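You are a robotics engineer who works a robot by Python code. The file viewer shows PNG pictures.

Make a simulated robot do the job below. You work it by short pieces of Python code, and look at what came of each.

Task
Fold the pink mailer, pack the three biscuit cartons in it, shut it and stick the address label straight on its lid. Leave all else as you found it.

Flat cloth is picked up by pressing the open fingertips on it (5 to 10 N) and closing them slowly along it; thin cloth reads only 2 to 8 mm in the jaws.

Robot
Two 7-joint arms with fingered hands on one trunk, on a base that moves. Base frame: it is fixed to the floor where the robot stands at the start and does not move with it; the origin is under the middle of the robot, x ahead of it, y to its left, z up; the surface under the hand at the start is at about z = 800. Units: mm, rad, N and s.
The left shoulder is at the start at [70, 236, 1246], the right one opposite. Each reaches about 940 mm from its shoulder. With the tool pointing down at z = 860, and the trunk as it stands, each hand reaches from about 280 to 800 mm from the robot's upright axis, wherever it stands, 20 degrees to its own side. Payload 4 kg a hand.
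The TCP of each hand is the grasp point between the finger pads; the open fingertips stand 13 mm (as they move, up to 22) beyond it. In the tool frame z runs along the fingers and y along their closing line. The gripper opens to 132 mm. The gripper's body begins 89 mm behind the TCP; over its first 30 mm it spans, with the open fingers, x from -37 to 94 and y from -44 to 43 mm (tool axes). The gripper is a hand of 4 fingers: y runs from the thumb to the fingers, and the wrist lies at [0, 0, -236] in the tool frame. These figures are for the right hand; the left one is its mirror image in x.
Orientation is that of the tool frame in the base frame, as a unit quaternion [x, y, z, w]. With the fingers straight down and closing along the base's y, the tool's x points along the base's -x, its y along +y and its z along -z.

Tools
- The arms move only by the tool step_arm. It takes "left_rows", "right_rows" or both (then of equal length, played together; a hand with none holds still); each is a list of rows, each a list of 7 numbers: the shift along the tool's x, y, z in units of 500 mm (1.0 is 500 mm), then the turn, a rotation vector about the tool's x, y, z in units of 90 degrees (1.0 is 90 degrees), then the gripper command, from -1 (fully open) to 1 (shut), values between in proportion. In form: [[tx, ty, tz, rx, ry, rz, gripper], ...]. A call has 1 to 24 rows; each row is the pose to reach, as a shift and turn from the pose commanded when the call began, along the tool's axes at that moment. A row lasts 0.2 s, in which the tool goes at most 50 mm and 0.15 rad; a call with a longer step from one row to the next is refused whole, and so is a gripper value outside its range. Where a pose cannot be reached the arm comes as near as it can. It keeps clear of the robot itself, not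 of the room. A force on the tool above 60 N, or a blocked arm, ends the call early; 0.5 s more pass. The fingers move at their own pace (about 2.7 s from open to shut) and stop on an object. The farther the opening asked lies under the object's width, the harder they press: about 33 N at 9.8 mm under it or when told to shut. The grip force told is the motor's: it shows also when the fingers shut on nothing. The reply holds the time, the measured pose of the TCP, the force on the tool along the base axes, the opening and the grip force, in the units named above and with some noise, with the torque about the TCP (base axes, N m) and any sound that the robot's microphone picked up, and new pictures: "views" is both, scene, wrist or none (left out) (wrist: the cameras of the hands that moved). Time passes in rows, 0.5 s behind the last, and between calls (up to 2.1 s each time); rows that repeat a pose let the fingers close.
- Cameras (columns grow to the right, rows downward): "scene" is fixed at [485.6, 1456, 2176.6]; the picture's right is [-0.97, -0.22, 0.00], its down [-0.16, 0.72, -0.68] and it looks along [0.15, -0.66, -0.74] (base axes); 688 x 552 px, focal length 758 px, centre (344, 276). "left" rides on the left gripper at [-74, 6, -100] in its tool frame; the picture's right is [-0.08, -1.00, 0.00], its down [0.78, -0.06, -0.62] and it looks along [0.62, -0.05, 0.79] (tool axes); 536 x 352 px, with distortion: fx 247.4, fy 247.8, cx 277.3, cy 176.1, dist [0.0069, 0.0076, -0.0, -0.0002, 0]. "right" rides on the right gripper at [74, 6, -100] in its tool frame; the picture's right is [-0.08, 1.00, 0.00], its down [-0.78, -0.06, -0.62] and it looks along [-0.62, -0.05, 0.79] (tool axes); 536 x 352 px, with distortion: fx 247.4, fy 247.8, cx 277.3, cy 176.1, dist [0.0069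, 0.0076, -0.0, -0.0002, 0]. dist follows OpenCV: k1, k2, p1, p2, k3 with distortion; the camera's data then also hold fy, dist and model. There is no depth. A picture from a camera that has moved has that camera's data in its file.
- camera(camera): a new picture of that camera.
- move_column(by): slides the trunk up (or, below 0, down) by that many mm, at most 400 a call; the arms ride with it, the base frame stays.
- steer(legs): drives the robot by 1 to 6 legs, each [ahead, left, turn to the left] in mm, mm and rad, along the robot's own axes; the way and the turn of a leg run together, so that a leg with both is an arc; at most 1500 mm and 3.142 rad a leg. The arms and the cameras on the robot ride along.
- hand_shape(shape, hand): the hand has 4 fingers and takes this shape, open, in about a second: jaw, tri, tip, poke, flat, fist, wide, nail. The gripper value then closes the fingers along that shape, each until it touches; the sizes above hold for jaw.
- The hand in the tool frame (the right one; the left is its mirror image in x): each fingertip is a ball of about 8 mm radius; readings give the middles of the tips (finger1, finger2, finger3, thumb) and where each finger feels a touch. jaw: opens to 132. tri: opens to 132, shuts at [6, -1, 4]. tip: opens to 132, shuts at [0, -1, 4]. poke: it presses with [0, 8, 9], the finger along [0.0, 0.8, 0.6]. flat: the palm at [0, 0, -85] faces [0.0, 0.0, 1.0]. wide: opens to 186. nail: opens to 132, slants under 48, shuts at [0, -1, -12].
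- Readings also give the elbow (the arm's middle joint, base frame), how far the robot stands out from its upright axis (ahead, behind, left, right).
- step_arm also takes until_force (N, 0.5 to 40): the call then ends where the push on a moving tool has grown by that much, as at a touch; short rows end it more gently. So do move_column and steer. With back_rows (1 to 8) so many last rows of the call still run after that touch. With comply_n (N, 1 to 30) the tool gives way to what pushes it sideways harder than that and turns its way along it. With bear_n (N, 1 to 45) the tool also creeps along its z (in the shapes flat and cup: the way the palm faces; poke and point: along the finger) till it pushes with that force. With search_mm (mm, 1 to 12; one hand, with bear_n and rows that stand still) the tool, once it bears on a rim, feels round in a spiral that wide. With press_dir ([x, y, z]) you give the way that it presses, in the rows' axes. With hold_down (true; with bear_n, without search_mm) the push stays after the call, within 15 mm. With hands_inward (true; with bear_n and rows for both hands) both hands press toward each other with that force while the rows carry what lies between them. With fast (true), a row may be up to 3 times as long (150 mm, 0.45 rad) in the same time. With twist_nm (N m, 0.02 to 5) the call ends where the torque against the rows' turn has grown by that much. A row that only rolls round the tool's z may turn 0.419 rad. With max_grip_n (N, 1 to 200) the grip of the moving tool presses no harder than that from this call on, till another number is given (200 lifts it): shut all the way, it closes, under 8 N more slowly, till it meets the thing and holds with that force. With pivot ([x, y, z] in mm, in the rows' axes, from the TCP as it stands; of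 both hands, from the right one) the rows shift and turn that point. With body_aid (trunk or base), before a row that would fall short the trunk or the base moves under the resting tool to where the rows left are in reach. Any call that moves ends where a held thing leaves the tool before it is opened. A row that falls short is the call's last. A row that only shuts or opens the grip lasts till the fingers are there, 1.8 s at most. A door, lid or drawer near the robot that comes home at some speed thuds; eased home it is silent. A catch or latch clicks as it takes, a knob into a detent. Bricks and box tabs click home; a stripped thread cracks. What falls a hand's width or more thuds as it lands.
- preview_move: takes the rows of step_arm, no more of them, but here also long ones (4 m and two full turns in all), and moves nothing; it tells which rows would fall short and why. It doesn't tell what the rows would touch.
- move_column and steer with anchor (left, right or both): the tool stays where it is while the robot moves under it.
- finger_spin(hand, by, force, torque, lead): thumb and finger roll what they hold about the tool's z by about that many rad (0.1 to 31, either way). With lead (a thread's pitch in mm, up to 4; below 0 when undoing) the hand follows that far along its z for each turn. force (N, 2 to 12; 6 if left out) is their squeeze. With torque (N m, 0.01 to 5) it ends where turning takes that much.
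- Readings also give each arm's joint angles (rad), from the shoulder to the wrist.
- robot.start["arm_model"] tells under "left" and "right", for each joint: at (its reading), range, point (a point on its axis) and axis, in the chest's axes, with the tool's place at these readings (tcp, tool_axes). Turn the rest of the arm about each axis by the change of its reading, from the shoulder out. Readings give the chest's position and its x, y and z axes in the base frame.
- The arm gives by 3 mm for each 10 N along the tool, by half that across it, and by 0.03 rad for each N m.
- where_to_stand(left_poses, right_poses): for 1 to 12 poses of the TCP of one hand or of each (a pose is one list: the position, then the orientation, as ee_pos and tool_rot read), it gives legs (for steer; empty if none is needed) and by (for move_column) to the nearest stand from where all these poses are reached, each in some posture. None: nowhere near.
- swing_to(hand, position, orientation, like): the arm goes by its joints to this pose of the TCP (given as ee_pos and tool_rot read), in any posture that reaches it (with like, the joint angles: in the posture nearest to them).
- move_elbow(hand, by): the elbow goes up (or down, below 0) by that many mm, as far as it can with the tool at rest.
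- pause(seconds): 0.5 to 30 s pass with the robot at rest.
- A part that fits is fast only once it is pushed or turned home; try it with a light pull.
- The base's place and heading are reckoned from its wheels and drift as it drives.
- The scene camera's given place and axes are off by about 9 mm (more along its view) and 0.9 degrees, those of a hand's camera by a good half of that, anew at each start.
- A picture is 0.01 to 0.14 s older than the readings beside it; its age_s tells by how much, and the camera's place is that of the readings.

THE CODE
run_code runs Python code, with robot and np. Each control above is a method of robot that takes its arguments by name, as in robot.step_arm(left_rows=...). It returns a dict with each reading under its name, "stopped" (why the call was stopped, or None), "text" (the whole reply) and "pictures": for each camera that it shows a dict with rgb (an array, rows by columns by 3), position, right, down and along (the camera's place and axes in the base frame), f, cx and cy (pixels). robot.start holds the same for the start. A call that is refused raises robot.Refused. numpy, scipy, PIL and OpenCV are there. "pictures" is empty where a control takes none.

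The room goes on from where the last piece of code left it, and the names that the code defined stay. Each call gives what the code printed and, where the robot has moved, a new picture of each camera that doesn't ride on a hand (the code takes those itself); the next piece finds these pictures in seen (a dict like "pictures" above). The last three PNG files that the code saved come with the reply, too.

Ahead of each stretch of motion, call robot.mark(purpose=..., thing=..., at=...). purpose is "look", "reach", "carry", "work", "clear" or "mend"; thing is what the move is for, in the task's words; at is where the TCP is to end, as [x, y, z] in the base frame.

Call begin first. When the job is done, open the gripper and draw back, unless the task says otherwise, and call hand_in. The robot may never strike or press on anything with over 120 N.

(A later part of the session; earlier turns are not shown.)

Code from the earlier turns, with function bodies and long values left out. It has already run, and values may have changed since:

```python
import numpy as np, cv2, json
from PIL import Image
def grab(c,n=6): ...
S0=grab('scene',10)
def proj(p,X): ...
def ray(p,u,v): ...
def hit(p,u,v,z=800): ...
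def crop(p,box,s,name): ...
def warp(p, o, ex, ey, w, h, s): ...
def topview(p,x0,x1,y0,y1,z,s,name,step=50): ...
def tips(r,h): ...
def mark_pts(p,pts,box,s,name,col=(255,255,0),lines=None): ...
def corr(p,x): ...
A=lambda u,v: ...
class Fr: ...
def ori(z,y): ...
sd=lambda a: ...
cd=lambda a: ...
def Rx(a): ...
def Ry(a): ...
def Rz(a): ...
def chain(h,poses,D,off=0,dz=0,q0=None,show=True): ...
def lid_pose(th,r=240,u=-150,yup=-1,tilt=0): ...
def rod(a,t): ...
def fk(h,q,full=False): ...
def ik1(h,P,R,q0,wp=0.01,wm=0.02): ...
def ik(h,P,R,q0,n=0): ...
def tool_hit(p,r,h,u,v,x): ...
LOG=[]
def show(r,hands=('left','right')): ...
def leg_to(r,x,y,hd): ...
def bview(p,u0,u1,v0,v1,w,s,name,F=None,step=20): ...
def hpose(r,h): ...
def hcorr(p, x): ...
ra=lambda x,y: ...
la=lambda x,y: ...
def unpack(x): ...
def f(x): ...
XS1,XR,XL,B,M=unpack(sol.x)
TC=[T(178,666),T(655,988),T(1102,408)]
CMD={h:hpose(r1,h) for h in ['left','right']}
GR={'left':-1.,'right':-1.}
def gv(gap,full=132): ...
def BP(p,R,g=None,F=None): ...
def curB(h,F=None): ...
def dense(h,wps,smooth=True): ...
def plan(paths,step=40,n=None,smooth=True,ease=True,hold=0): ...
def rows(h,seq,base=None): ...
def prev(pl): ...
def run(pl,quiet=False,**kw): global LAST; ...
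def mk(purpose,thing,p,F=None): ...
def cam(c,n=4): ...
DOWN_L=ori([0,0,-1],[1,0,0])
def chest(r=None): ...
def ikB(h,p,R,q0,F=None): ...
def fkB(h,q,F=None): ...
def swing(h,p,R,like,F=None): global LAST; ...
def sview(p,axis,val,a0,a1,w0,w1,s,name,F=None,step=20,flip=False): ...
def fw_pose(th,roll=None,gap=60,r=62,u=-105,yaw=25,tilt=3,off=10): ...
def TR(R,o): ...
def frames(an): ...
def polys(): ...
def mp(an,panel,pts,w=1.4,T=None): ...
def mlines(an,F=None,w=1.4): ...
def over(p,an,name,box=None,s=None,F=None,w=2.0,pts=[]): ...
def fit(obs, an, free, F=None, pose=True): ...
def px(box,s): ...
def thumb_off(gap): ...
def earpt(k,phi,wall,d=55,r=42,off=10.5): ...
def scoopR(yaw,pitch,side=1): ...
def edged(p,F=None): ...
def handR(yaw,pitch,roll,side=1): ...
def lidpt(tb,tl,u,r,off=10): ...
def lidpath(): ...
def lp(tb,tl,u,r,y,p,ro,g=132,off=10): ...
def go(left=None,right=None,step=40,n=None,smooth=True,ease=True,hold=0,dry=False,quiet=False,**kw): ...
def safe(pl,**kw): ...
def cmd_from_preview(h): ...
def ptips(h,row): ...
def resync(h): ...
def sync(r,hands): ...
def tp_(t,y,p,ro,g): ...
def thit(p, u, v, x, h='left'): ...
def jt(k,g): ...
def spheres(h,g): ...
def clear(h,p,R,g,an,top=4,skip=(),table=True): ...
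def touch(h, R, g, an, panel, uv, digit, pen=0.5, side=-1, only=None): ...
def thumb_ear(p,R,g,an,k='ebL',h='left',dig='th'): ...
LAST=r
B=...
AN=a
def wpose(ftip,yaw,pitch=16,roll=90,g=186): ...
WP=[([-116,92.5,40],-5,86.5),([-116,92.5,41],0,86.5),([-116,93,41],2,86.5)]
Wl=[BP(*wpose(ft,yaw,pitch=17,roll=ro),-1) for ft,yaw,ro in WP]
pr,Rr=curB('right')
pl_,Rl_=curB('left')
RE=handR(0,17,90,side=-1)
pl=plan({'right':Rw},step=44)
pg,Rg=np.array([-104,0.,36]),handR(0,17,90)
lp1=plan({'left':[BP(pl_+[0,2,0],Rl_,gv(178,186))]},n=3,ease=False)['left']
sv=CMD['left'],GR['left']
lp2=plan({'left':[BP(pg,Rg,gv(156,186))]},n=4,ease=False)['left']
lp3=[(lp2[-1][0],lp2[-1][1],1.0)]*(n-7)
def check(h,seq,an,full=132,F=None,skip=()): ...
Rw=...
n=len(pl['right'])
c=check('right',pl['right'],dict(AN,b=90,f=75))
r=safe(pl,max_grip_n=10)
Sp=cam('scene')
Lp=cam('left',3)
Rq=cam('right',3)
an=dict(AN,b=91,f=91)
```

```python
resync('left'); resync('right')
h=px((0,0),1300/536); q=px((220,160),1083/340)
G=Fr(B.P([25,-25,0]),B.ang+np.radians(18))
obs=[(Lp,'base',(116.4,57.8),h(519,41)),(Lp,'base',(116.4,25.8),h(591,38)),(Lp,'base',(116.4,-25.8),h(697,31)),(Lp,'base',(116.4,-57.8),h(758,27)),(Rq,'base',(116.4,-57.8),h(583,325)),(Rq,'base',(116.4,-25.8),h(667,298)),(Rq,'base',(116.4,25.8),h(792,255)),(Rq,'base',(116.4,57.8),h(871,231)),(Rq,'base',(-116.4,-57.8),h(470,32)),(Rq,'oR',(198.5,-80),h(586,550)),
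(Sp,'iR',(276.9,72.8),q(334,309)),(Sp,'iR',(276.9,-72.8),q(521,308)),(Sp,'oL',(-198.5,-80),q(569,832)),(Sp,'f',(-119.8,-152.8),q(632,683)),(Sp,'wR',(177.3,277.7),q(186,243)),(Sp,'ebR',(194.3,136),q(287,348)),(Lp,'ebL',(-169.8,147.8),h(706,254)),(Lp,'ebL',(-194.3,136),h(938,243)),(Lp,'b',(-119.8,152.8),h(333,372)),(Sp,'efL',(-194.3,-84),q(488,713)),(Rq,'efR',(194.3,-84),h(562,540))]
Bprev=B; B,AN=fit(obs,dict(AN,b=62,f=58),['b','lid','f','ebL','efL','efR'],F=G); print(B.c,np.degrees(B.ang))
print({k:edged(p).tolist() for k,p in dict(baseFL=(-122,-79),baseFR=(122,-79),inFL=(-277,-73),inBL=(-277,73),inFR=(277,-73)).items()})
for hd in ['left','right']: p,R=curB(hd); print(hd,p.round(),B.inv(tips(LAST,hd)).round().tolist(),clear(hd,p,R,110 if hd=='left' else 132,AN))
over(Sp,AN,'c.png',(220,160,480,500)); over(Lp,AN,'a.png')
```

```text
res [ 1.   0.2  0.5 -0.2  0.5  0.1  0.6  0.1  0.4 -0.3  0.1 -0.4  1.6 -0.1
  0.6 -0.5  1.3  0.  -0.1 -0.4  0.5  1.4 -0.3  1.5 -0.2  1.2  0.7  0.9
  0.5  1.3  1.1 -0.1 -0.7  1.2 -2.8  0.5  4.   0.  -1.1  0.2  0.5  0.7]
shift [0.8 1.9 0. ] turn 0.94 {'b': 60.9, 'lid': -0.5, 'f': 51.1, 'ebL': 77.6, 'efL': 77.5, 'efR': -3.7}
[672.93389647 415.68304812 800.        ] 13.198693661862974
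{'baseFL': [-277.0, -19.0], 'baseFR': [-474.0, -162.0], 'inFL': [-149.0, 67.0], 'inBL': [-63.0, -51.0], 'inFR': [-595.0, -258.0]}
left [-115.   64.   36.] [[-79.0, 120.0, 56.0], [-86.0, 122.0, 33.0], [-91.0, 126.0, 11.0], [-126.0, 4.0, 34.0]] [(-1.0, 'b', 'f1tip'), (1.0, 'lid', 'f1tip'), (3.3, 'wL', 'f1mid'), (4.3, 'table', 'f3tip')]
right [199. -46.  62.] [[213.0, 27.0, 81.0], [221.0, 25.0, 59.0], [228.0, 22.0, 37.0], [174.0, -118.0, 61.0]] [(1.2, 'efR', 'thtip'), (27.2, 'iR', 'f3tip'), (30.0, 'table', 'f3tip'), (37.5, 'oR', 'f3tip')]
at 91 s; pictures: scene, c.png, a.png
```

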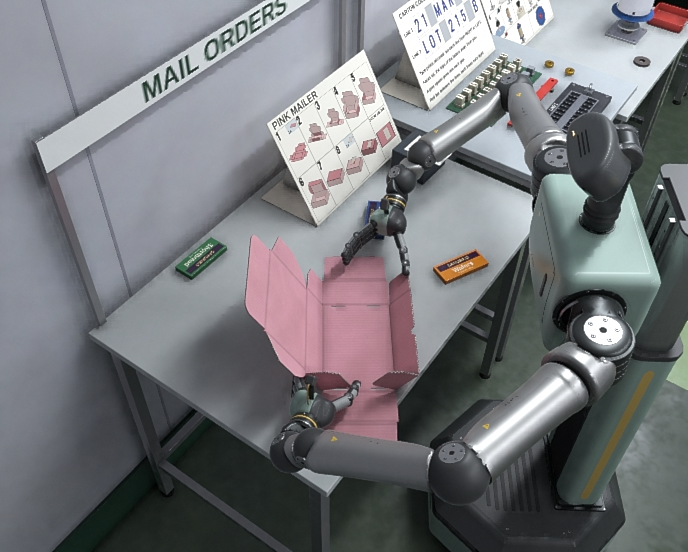

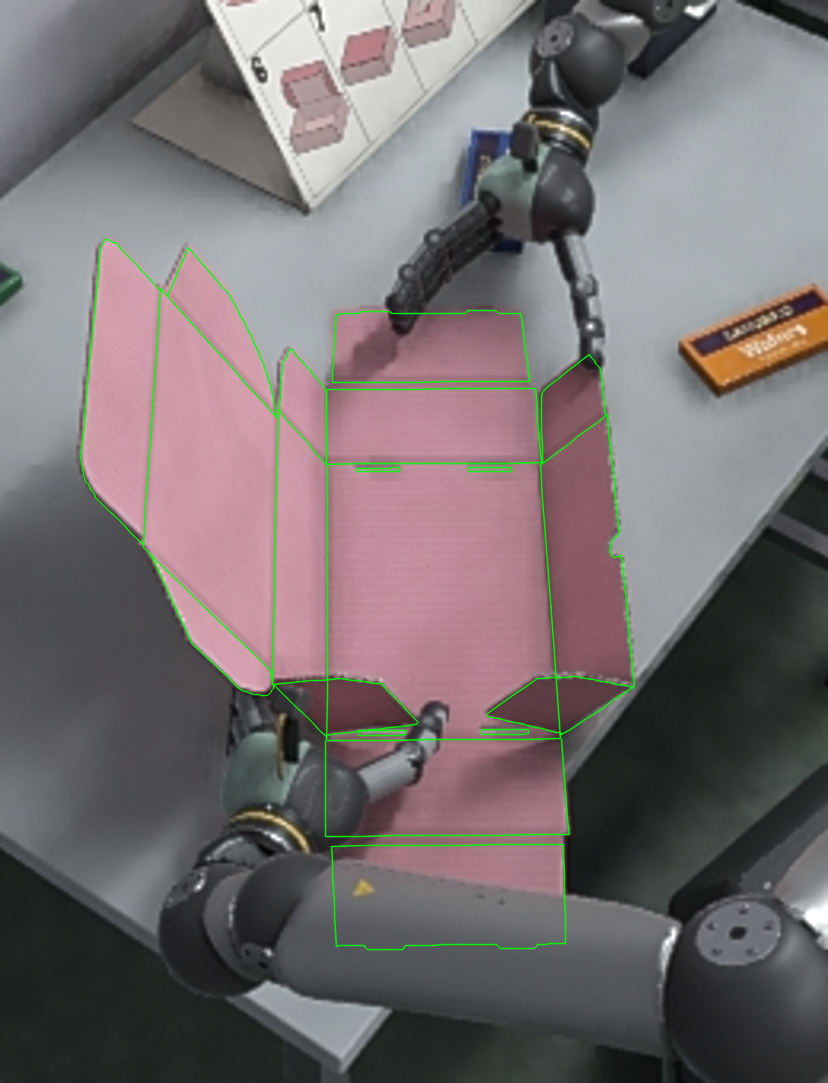

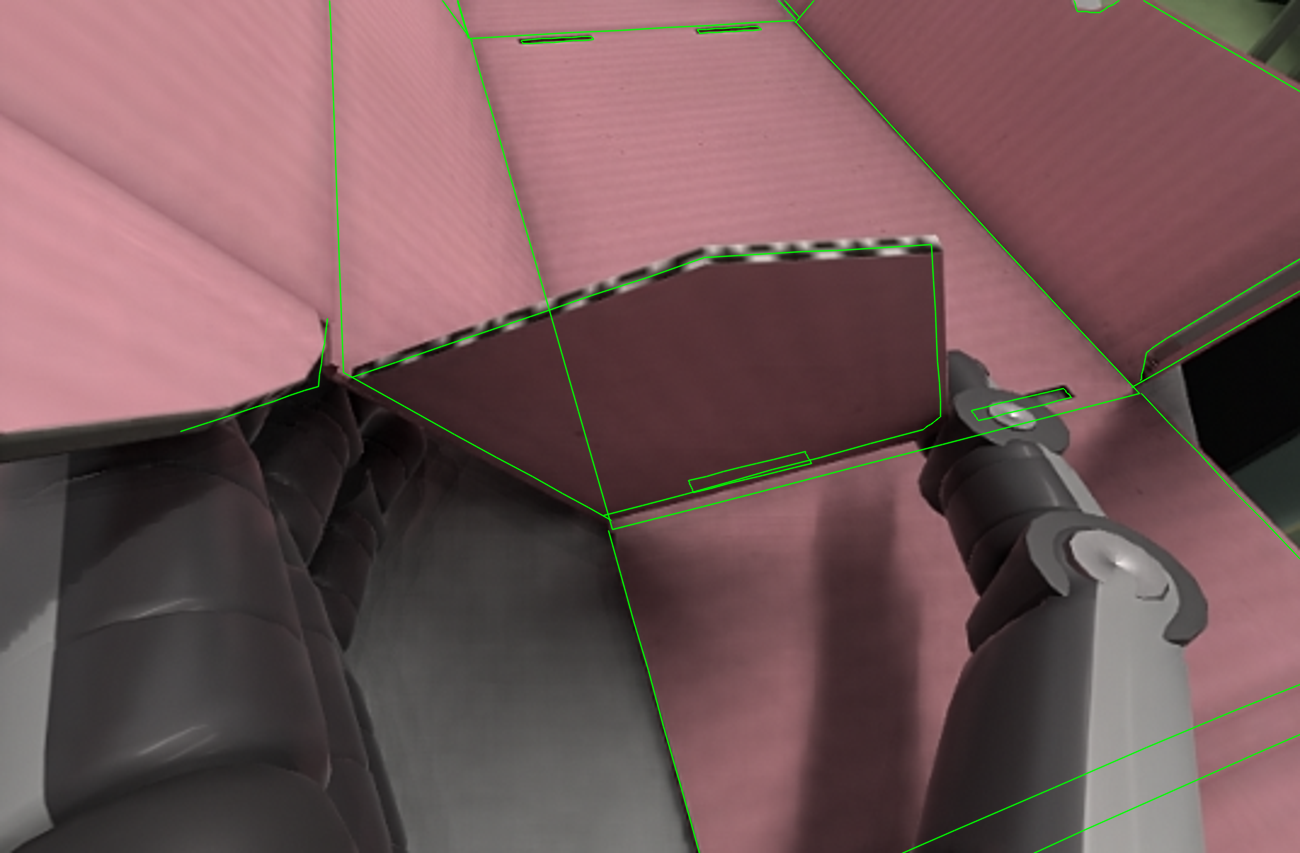

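```python
Sc=corr(S0,XS1)
# the card's plane from its corners
c0=hit(Sc,255+372/6-.5,40+1118/6-.5,800); tdir=(TC[2]-TC[1]); tdir/=np.linalg.norm(tdir); tn=np.array([-tdir[1],tdir[0],0])
def on_plane(p,u,v,o,n): d=ray(p,u,v); return p['position']+d*((o-p['position'])@n)/(d@n)
ctop=on_plane(Sc,255+72/6-.5,40+497/6-.5,c0,tdir); cn=np.cross(tdir,ctop-c0); cn/=np.linalg.norm(cn); cn*=-np.sign(cn@tn)
print(c0.round(),ctop.round(),cn.round(2),B.inv(c0).round(),B.inv(ctop).round())
def card_clear(h,P,R,g):
    nm,C,rad=spheres(h,g); X=P+C@R.T; s=(X-c0)@tdir; d=np.hypot((X-c0)@cn,np.maximum(0,-s))-rad; return round(d.min())
pl_,Rl_=curB('left'); pr,Rr=curB('right'); GR['left']=gv(122,186)
zl=Rl_[:,2]
Lw=[BP(pl_-zl*30+[0,-3,0],Rl_,gv(126,186)),BP(pl_-zl*62+[0,-10,8],Rl_,gv(132,186)),BP([-160,15,135],handR(-3,42,80)),BP([-75,-5,150],ori([.3,0,-.95],[.75,.66,0])),BP([-33,0,95],DOWN_L),BP([-33,0,32],DOWN_L)]
RE0=handR(15,28,90,side=-1)
Rw=[BP(pr+[30,-4,8],Rr),BP([232,-20,46],RE0)]
pl=plan({'left':Lw},step=44); n=len(pl['left']); rp=plan({'right':Rw},n=5)['right']; pl['right']=rp+[rp[-1]]*(n-5)
an=dict(AN,b=55,f=58); print(n,check('left',pl['left'],an,186)[:7]); print(check('right',rp,an)[:3],card_clear('right',*rp[-1][:2],186)); prev(pl)
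```

```text
[855.  53. 800.] [ 990.   -4. 1066.] [-0.81  0.34  0.48] [395.  95.   0.] [481. 213. 266.]
20 [(2, -5.7, 'wL', 'f2tip'), (0, -1.9, 'lid', 'f1tip'), (1, -0.1, 'wL', 'f1tip'), (3, 6.5, 'wL', 'f3tip'), (19, 16.2, 'base', 'f1tip'), (18, 24.1, 'efL', 'thtip'), (4, 26.5, 'wL', 'f3tip')]
[(0, 1.5, 'efR', 'thtip'), (3, 9.6, 'efR', 'thtip'), (2, 10.6, 'efR', 'thtip')] 107
PREVIEW every row is in reach
left fingertips at the last pose, as now bent (base frame): [[657.0, 381.0, 825.0], [679.0, 387.0, 825.0], [702.0, 393.0, 825.0], [652.0, 504.0, 825.0]]
right fingertips at the last pose, as now bent (base frame): [[781.0, 198.0, 864.0], [781.0, 187.0, 844.0], [780.0, 177.0, 823.0], [632.0, 191.0, 844.0]]
at 91 s; pictures: scene
```

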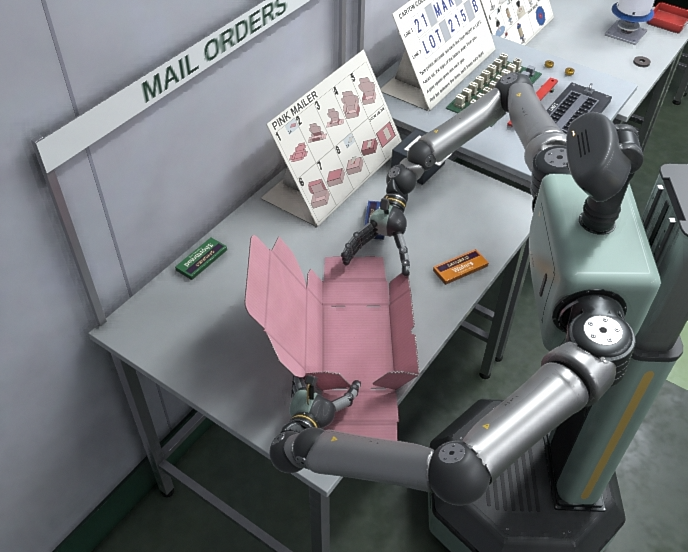

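```python
names=['Fr','ori','handR','thumb_off','gv','BP','curB','plan','prev','run','safe','go','resync','swing','mk','show','tips','hpose','ikB','fkB','cam','proj','ray','hit','on_plane','crop','bview','sview','topview','over','px','fit','frames','mp','polys','earpt','spheres','jt','clear','check','touch','thumb_ear','edged','card_clear']
names=['Fr','ori','handR','thumb_off','gv','BP','curB','plan','prev','run','safe','go','resync','swing','mk','show','tips','hpose','ikB','fkB','cam','proj','ray','hit','on_plane','crop','bview','sview']
S=cam('scene',4); L=cam('left',2); R_=cam('right',2)
Image.fromarray(cv2.resize(S['rgb'],None,fx=2,fy=2,interpolation=cv2.INTER_CUBIC)).save('s.png')
over(L,AN,'l.png'); over(R_,AN,'r.png')
print(curB('left'),curB('right')); print(TC,[B.inv(x).round() for x in TC])
```

```text
(array([-114.66678797,   64.1352884 ,   35.96562025]), array([[-0.27914512,  0.32746701,  0.90268674],
       [ 0.09798019,  0.94486182, -0.31246763],
       [-0.95523708,  0.0012216 , -0.29583885]])) (array([198.91033518, -45.99088431,  62.08853471]), array([[-0.3273452 ,  0.31962672, -0.88920407],
       [ 0.11788542,  0.94751353,  0.29718871],
       [ 0.93752235, -0.0075409 , -0.34784333]]))
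[array([1280.42225365,  513.21073035,  802.17318873]), array([658.25171463, 779.68038265, 802.17318873]), array([ 258.8556488 , -170.85127804,  802.17318873])] [array([ 44., 614.,   2.]), array([-358.,   69.,    2.]), array([ 476., -537.,    2.])]
at 91 s; pictures: s.png, l.png, r.png
```

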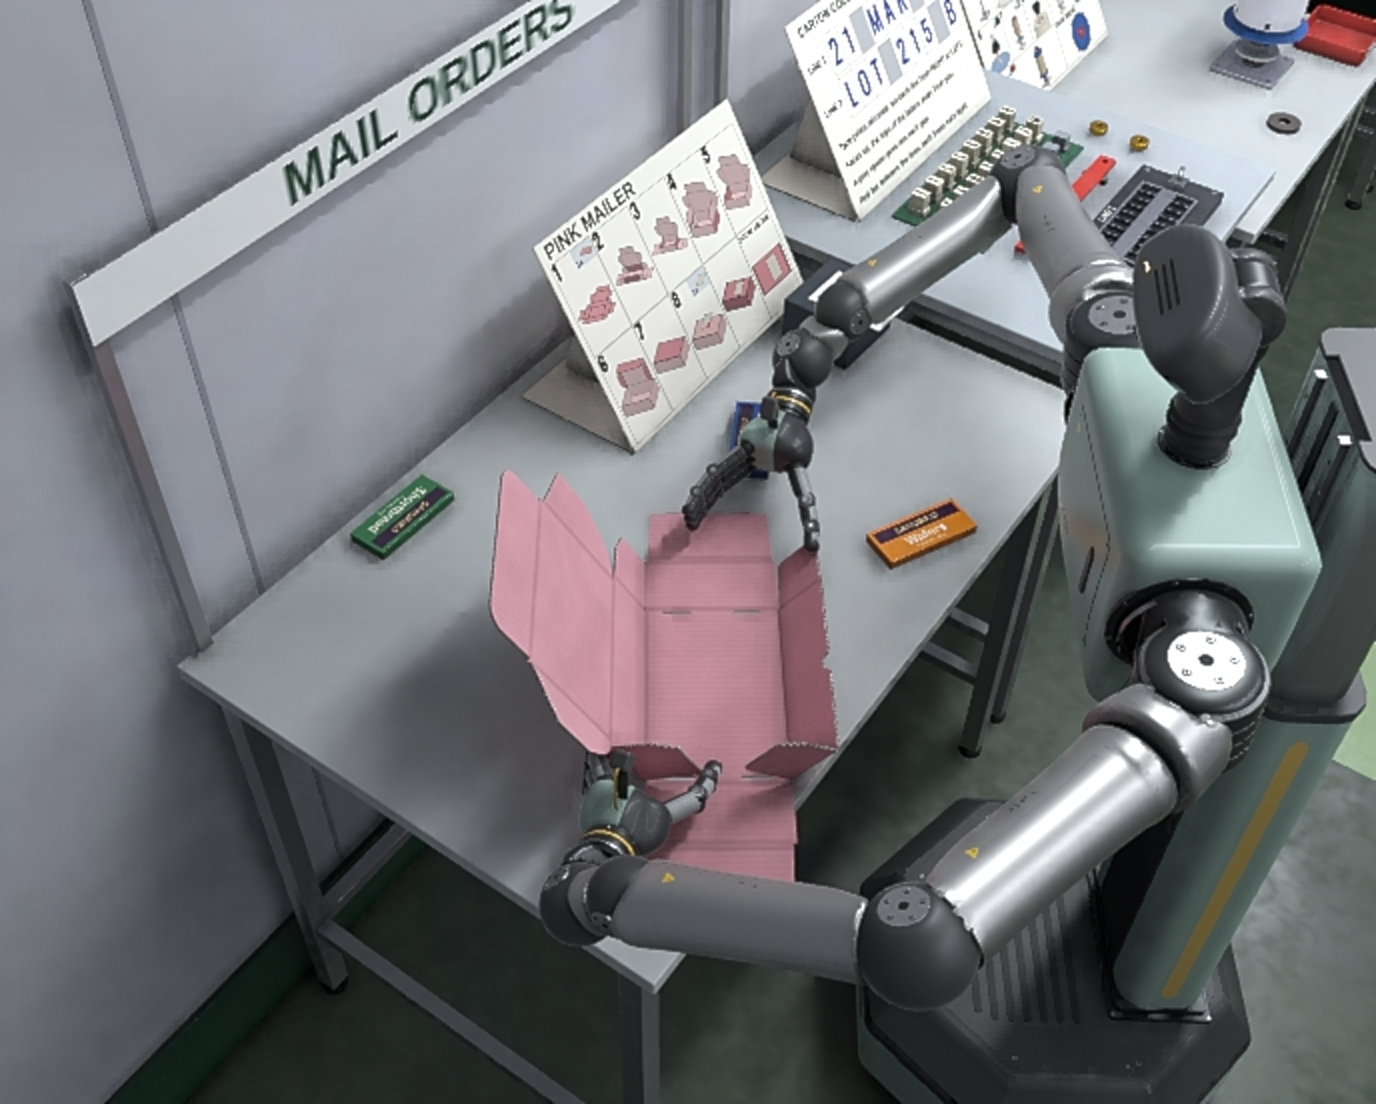

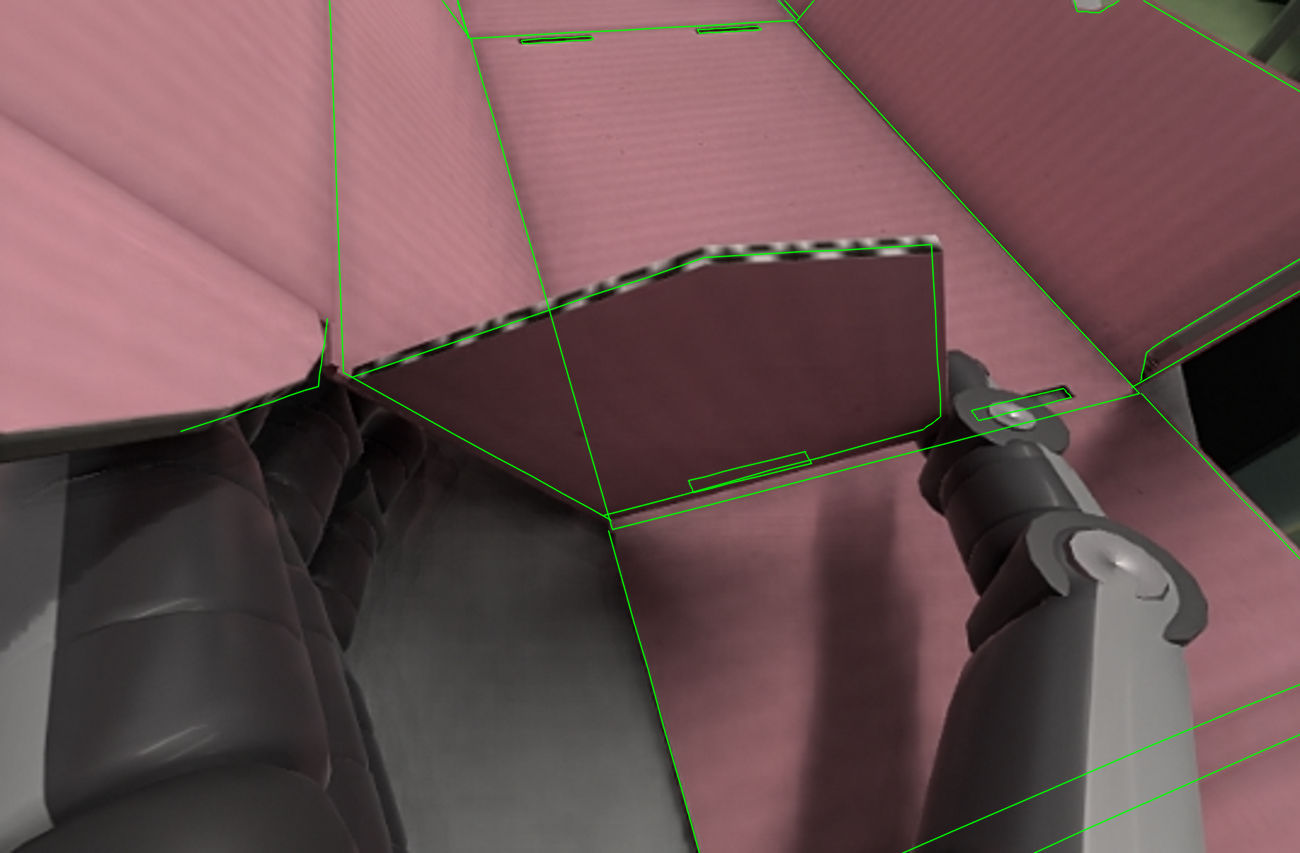

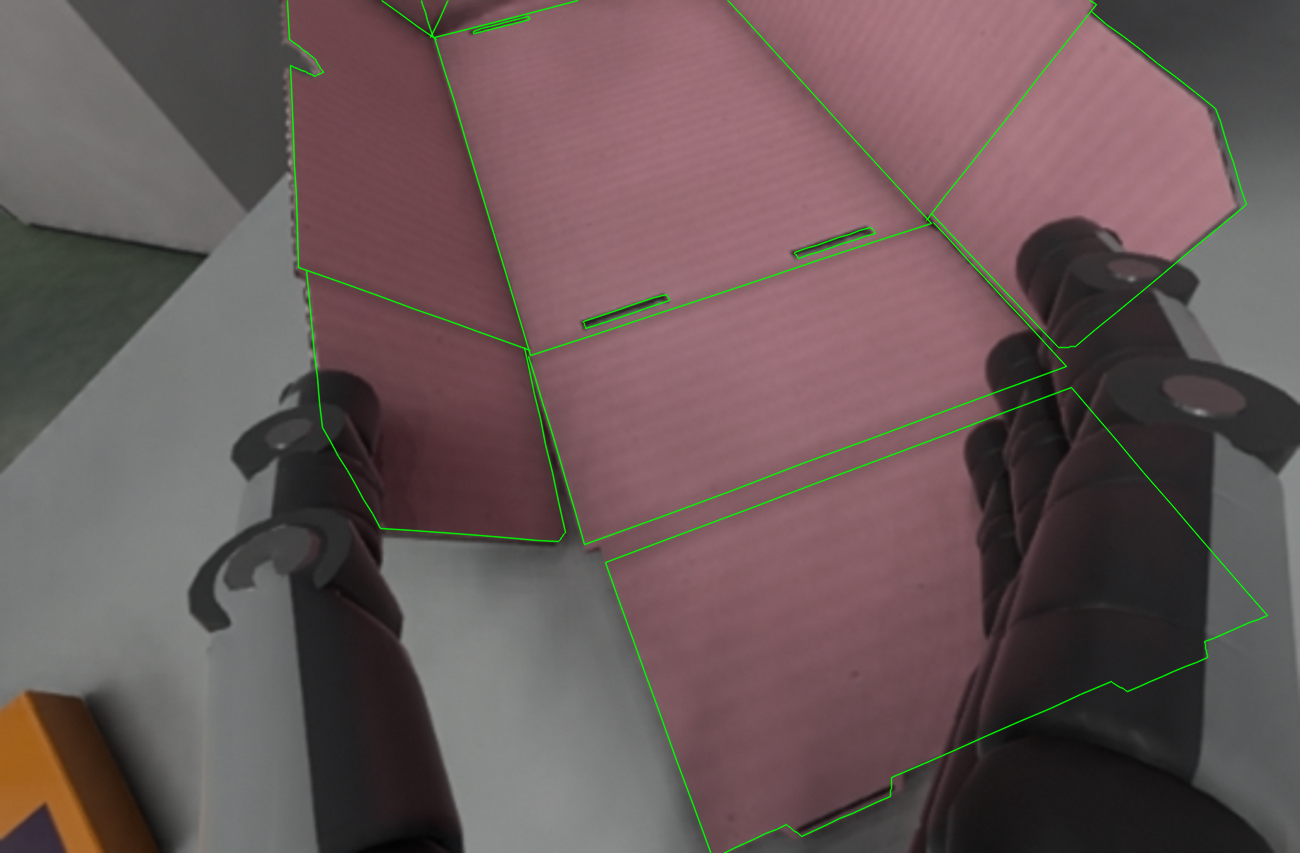

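```python
pL,RL=curB('left'); pR,RR=curB('right')
gW=lambda g:gv(g,186)
RE0=handR(15,28,90,side=-1)
wl=[BP((-160,70,40),RL,gW(122)),BP((-182,32,52),handR(-14,26,78),gW(124)),BP((-150,0,118),handR(-5,55,40),gW(128)),BP((-60,0,115),handR(0,84,6),gW(132)),BP((-33,0,70),DOWN_L,gW(132)),BP((-33,0,30),DOWN_L,gW(132))]
wr=[BP((222,-32,60),RR,-1),BP((236,-20,48),RE0,-1)]
pl=plan({'left':wl,'right':wr},step=40)
an=dict(AN,f=60,efR=0)
print(len(pl['left'])); print(check('left',pl['left'],an,186)[:6]); print(check('right',pl['right'],an,132)[:4])
for i,(p,R,g) in enumerate(pl['left']): print(i,B.inv(p).round(),clear('left',B.inv(p),B.R.T@R,(1-g)/2*186,an,2))
prev(pl)
```

```text
19
[(0, 5.4, 'table', 'f3tip'), (2, 5.8, 'wL', 'f1tip'), (1, 7.5, 'b', 'f1tip'), (4, 8.8, 'ebL', 'f1tip'), (5, 8.9, 'ebL', 'f2tip'), (3, 9.7, 'ebL', 'f1tip')]
[(0, -6.3, 'efR', 'thtip'), (1, -5.8, 'efR', 'thtip'), (2, -5.3, 'efR', 'thtip'), (3, -4.4, 'efR', 'thtip')]
0 [-134.   68.   37.] [(5.4, 'table', 'f3tip'), (6.8, 'b', 'f1tip')]
1 [-164.   67.   42.] [(7.5, 'b', 'f1tip'), (7.7, 'wL', 'f1tip')]
2 [-177.   44.   47.] [(5.8, 'wL', 'f1tip'), (10.1, 'ebL', 'f1tip')]
3 [-182.   30.   54.] [(9.7, 'ebL', 'f1tip'), (20.3, 'wL', 'f1dist')]
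4 [-182.   23.   65.] [(8.8, 'ebL', 'f1tip'), (23.5, 'wL', 'f2tip')]
5 [-179.   17.   78.] [(8.9, 'ebL', 'f2tip'), (22.1, 'wL', 'f3tip')]
6 [-173.   11.   92.] [(12.9, 'ebL', 'f3tip'), (27.7, 'wL', 'f3tip')]
7 [-167.    7.  105.] [(23.2, 'ebL', 'f3tip'), (41.9, 'wL', 'f3tip')]
8 [-159.    3.  114.] [(36.6, 'ebL', 'f3tip'), (55.8, 'efL', 'thtip')]
9 [-151.    0.  118.] [(47.2, 'ebL', 'f3tip'), (51.8, 'efL', 'thtip')]
10 [-141.   -1.  118.] [(48.2, 'efL', 'thtip'), (54.7, 'ebL', 'f3tip')]
11 [-128.   -2.  118.] [(41.9, 'efL', 'thtip'), (66.7, 'ebL', 'f3tip')]
12 [-113.   -1.  117.] [(34.1, 'efL', 'thtip'), (67.4, 'ebL', 'thtip')]
13 [-96.  -1. 117.] [(27.4, 'efL', 'thtip'), (57.9, 'ebL', 'thtip')]
14 [-78.  -0. 116.] [(25.5, 'efL', 'thtip'), (49.4, 'ebL', 'thtip')]
15 [-61.  -0. 115.] [(30.3, 'efL', 'thtip'), (43.6, 'ebL', 'thtip')]
16 [-38.  -0.  88.] [(30.4, 'efL', 'thtip'), (33.7, 'ebL', 'thtip')]
17 [-33.  -0.  50.] [(22.5, 'ebL', 'thtip'), (23.0, 'efL', 'thtip')]
18 [-33.  -0.  30.] [(14.2, 'base', 'f1tip'), (17.0, 'table', 'f1tip')]
PREVIEW every row is in reach
left fingertips at the last pose, as now bent (base frame): [[657.0, 381.0, 823.0], [679.0, 387.0, 823.0], [702.0, 393.0, 823.0], [652.0, 504.0, 823.0]]
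right fingertips at the last pose, as now bent (base frame): [[782.0, 194.0, 866.0], [782.0, 183.0, 846.0], [781.0, 173.0, 825.0], [633.0, 187.0, 846.0]]
at 91 s; pictures: scene
```

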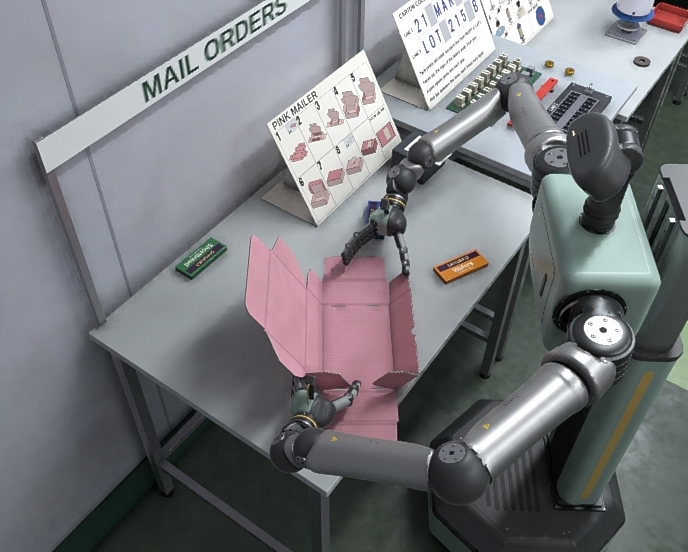

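```python
mk('reach','pink mailer (hold its base)',(-33,0,10))
wl2=wl[:-1]+[BP((-33,0,24),DOWN_L,gW(132))]
pl=plan({'left':wl2,'right':wr},step=42)
r=safe(pl)
print(r['left_fingertips'])
S=cam('scene',4); L=cam('left',2); R_=cam('right',2)
AN.update(f=60,efR=0)
over(S,AN,'s.png',(220,200,460,460)); over(L,AN,'l.png'); over(R_,AN,'r.png')
```

```text
t 96.7 stopped: stopped in row 19 (left hand): the force on the tool passed its limit at 64 N (the readings are from after the stop); the commanded pose is now the measured one
  left B [-26.3  10.2  89.3] F [-0.6  3.   7.7] gap 138.2 gf 0.1 q [ 2.19  0.38 -2.11  1.89 -0.92  0.44  1.63]
  right B [236.9 -21.   48.4] F [-0.5 -0.8 -0.3] gap 130.7 gf 0.0 q [ 1.49  1.39 -1.8   1.92 -0.48  0.69  2.54]
   left_touch: [[-27.5, 72.2, 6.8], -, -, -] | left joints allow a turn about the tool's z of: [4.712, -1.396] | right joints allow a turn about the tool's z of: [0.349, -5.585] | stops so far: 1, the hardest at 64 N | stopped in row 19 (left hand): the force on the tool passed its limit at 64 N (the readings are from after the stop); the commanded pose is now the measured one
   err left [4.1 1.1 2.6] [-0.1 -1.9 -0.2]
   err right [ 2.4 -0.5 -0.4] [-0.1  0.1 -0. ]
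[[-22.9, 74.2, 4.9], [0.6, 80.5, 1.4], [22.9, 80.1, 2.7], [-0.1, -81.7, -0.1]]
at 97 s; hardest force stop 64 N; pictures: scene, s.png, l.png, r.png
```

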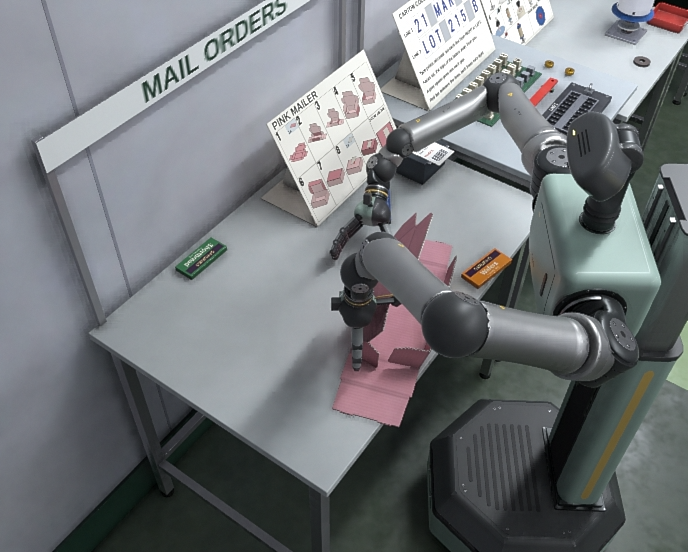

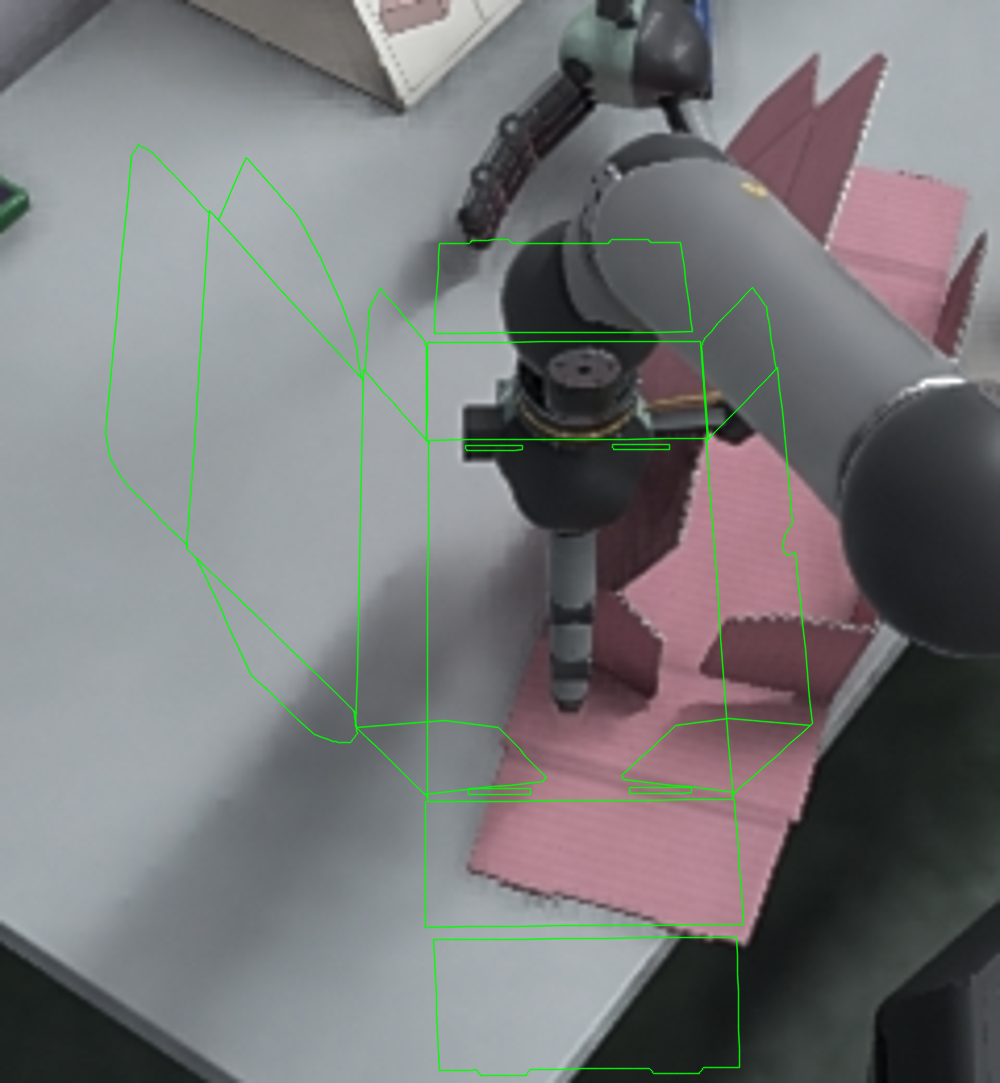

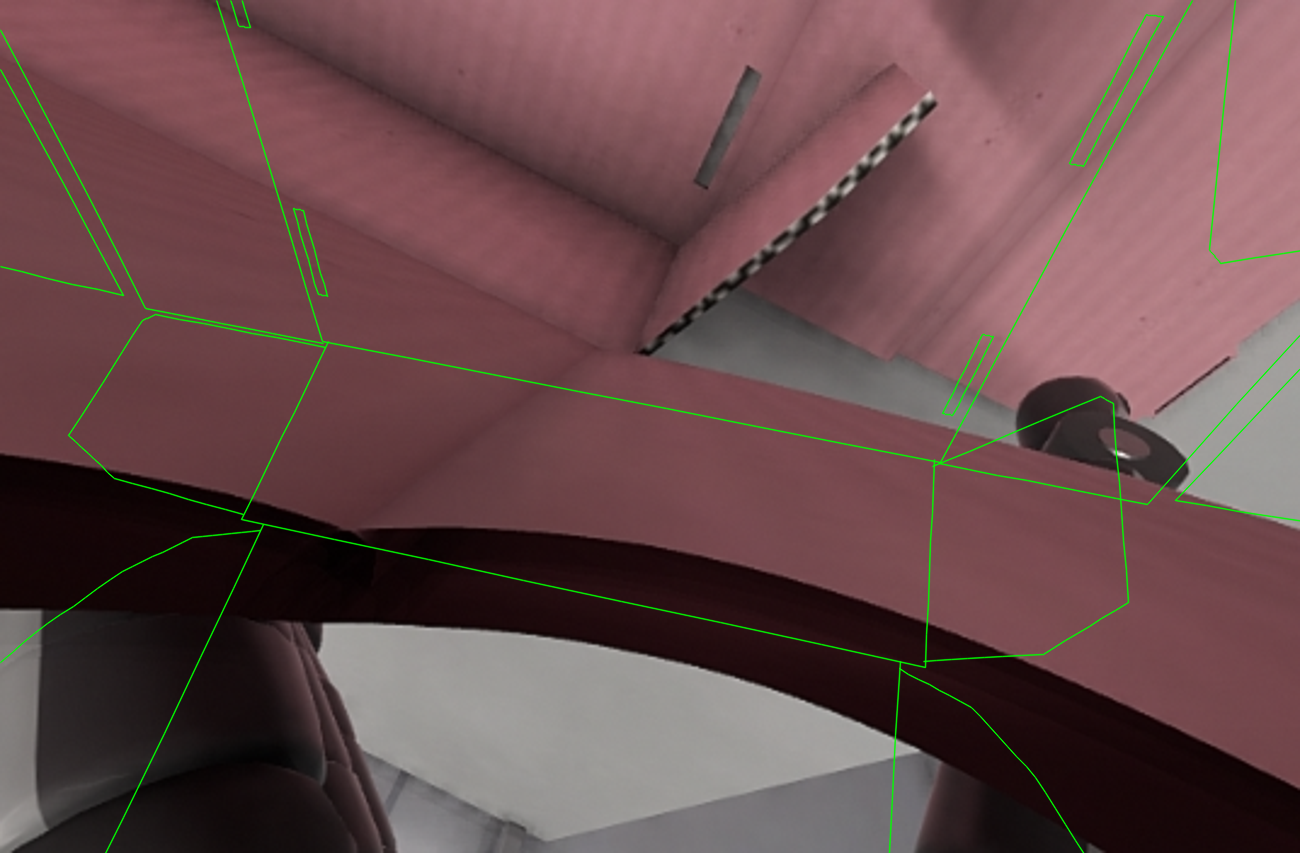

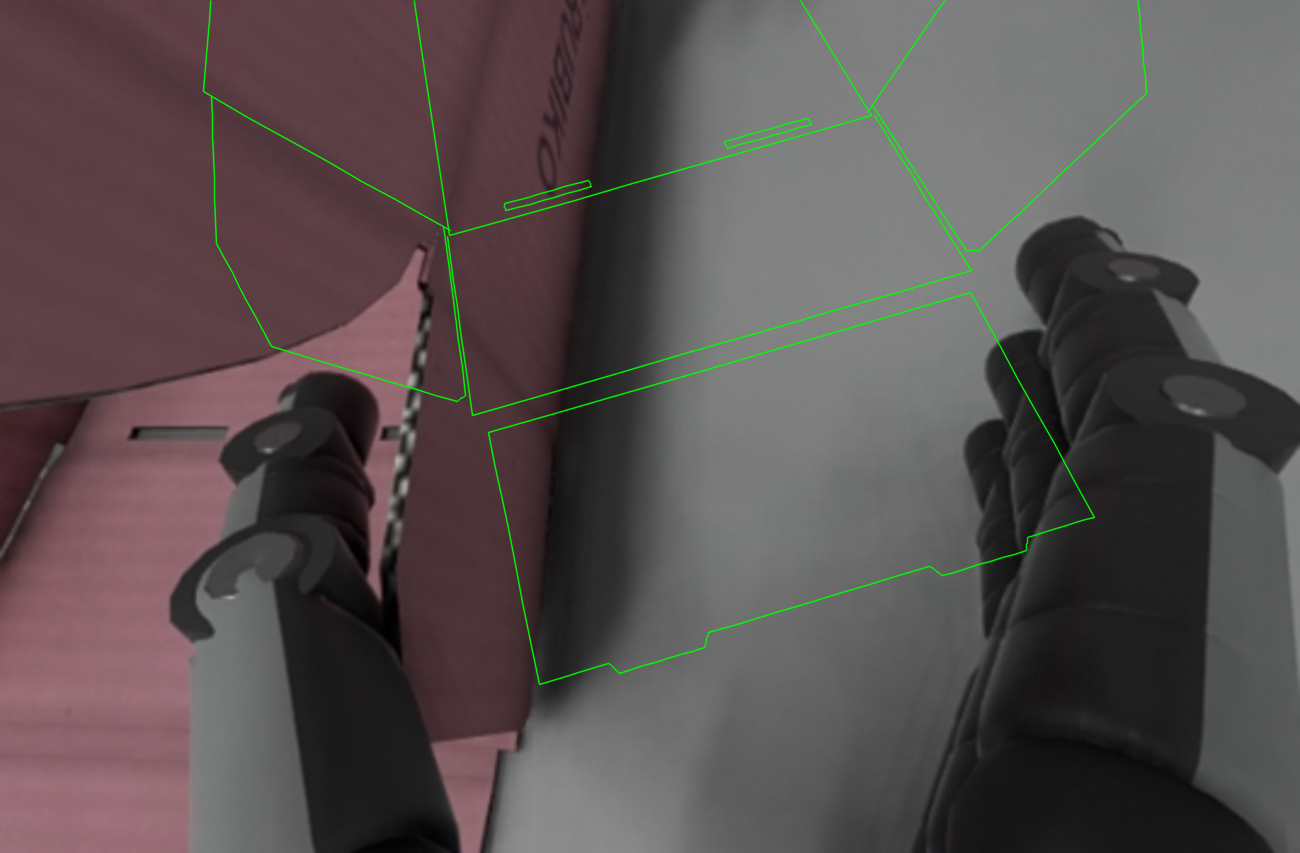

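```python
resync('left'); resync('right'); print(curB('left'),curB('right'))
print(LOG[-1])
crop(S,(310,190,510,440),5,'s.png')
crop(L,(0,0,536,352),1300/536,'l.png'); crop(R_,(0,0,536,352),1300/536,'r.png')
```

```text
(array([-30.35284944,   9.10345483,  86.65581005]), array([[-0.0367172 ,  0.98977363,  0.13784049],
       [ 0.99914052,  0.03370424,  0.02412988],
       [ 0.01923731,  0.138608  , -0.99016047]])) (array([234.49676494, -20.46850553,  48.78226869]), array([[-0.4418567 ,  0.2315636 , -0.86668389],
       [ 0.13299441,  0.97234366,  0.19199033],
       [ 0.88717256, -0.0304319 , -0.46043322]]))
clock: 96.7
left_ee_pos: [676.9, 443.6, 889.3]
left_tool_rot: [0.988, 0.131, 0.019, 0.084]
left_contact_force: [2.8, 1.3, 7.7]
left_moment: [-0.73, 0.09, 0.07]
left_finger_gap: 138.2
left_finger_force: 0.1
left_shape: wide
left_fingertips: [[-22.9, 74.2, 4.9], [0.6, 80.5, 1.4], [22.9, 80.1, 2.7], [-0.1, -81.7, -0.1]]
left_touch: [[-27.5, 72.2, 6.8], -, -, -]
left_joint angles: [2.194, 0.377, -2.112, 1.89, -0.925, 0.436, 1.634]
left_elbow: [472.6, 705.4, 1290.5]
right_ee_pos: [706.6, 180.3, 848.4]
right_tool_rot: [0.611, 0.597, 0.359, -0.377]
right_contact_force: [-0.9, 0.3, -0.3]
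right_moment: [-0.02, 0.03, 0.01]
right_finger_gap: 130.7
right_finger_force: 0.0
right_shape: jaw
right_fingertips: [[23.1, 73.3, 5.3], [-0.3, 73.4, 4.9], [-23.3, 73.7, 5.4], [0.1, -75.1, 2.6]]
right_joint angles: [1.492, 1.393, -1.796, 1.918, -0.485, 0.693, 2.539]
right_elbow: [448.7, -224.2, 1091.4]
left joints allow a turn about the tool's z of: [4.712, -1.396]
right joints allow a turn about the tool's z of: [0.349, -5.585]
trunk travel left (down, up): [-587.0, 353.0]
robot x, y, heading: [188.9, 311.8, 0.176]
stands out: [576.0, 288.0, 411.0, 643.0]
chest position: [190.0, 311.1, 1107.9]
chest axes: [[0.9847, 0.1743, -0.0028], [-0.1743, 0.9847, 0.001], [0.0029, -0.0005, 1.0]]
stops so far: 1, the hardest at 64 N
stopped in row 19 (left hand): the force on the tool passed its limit at 64 N (the readings are from after the stop); the commanded pose is now the measured one
at 97 s; pictures: scene, s.png, l.png, r.png
```

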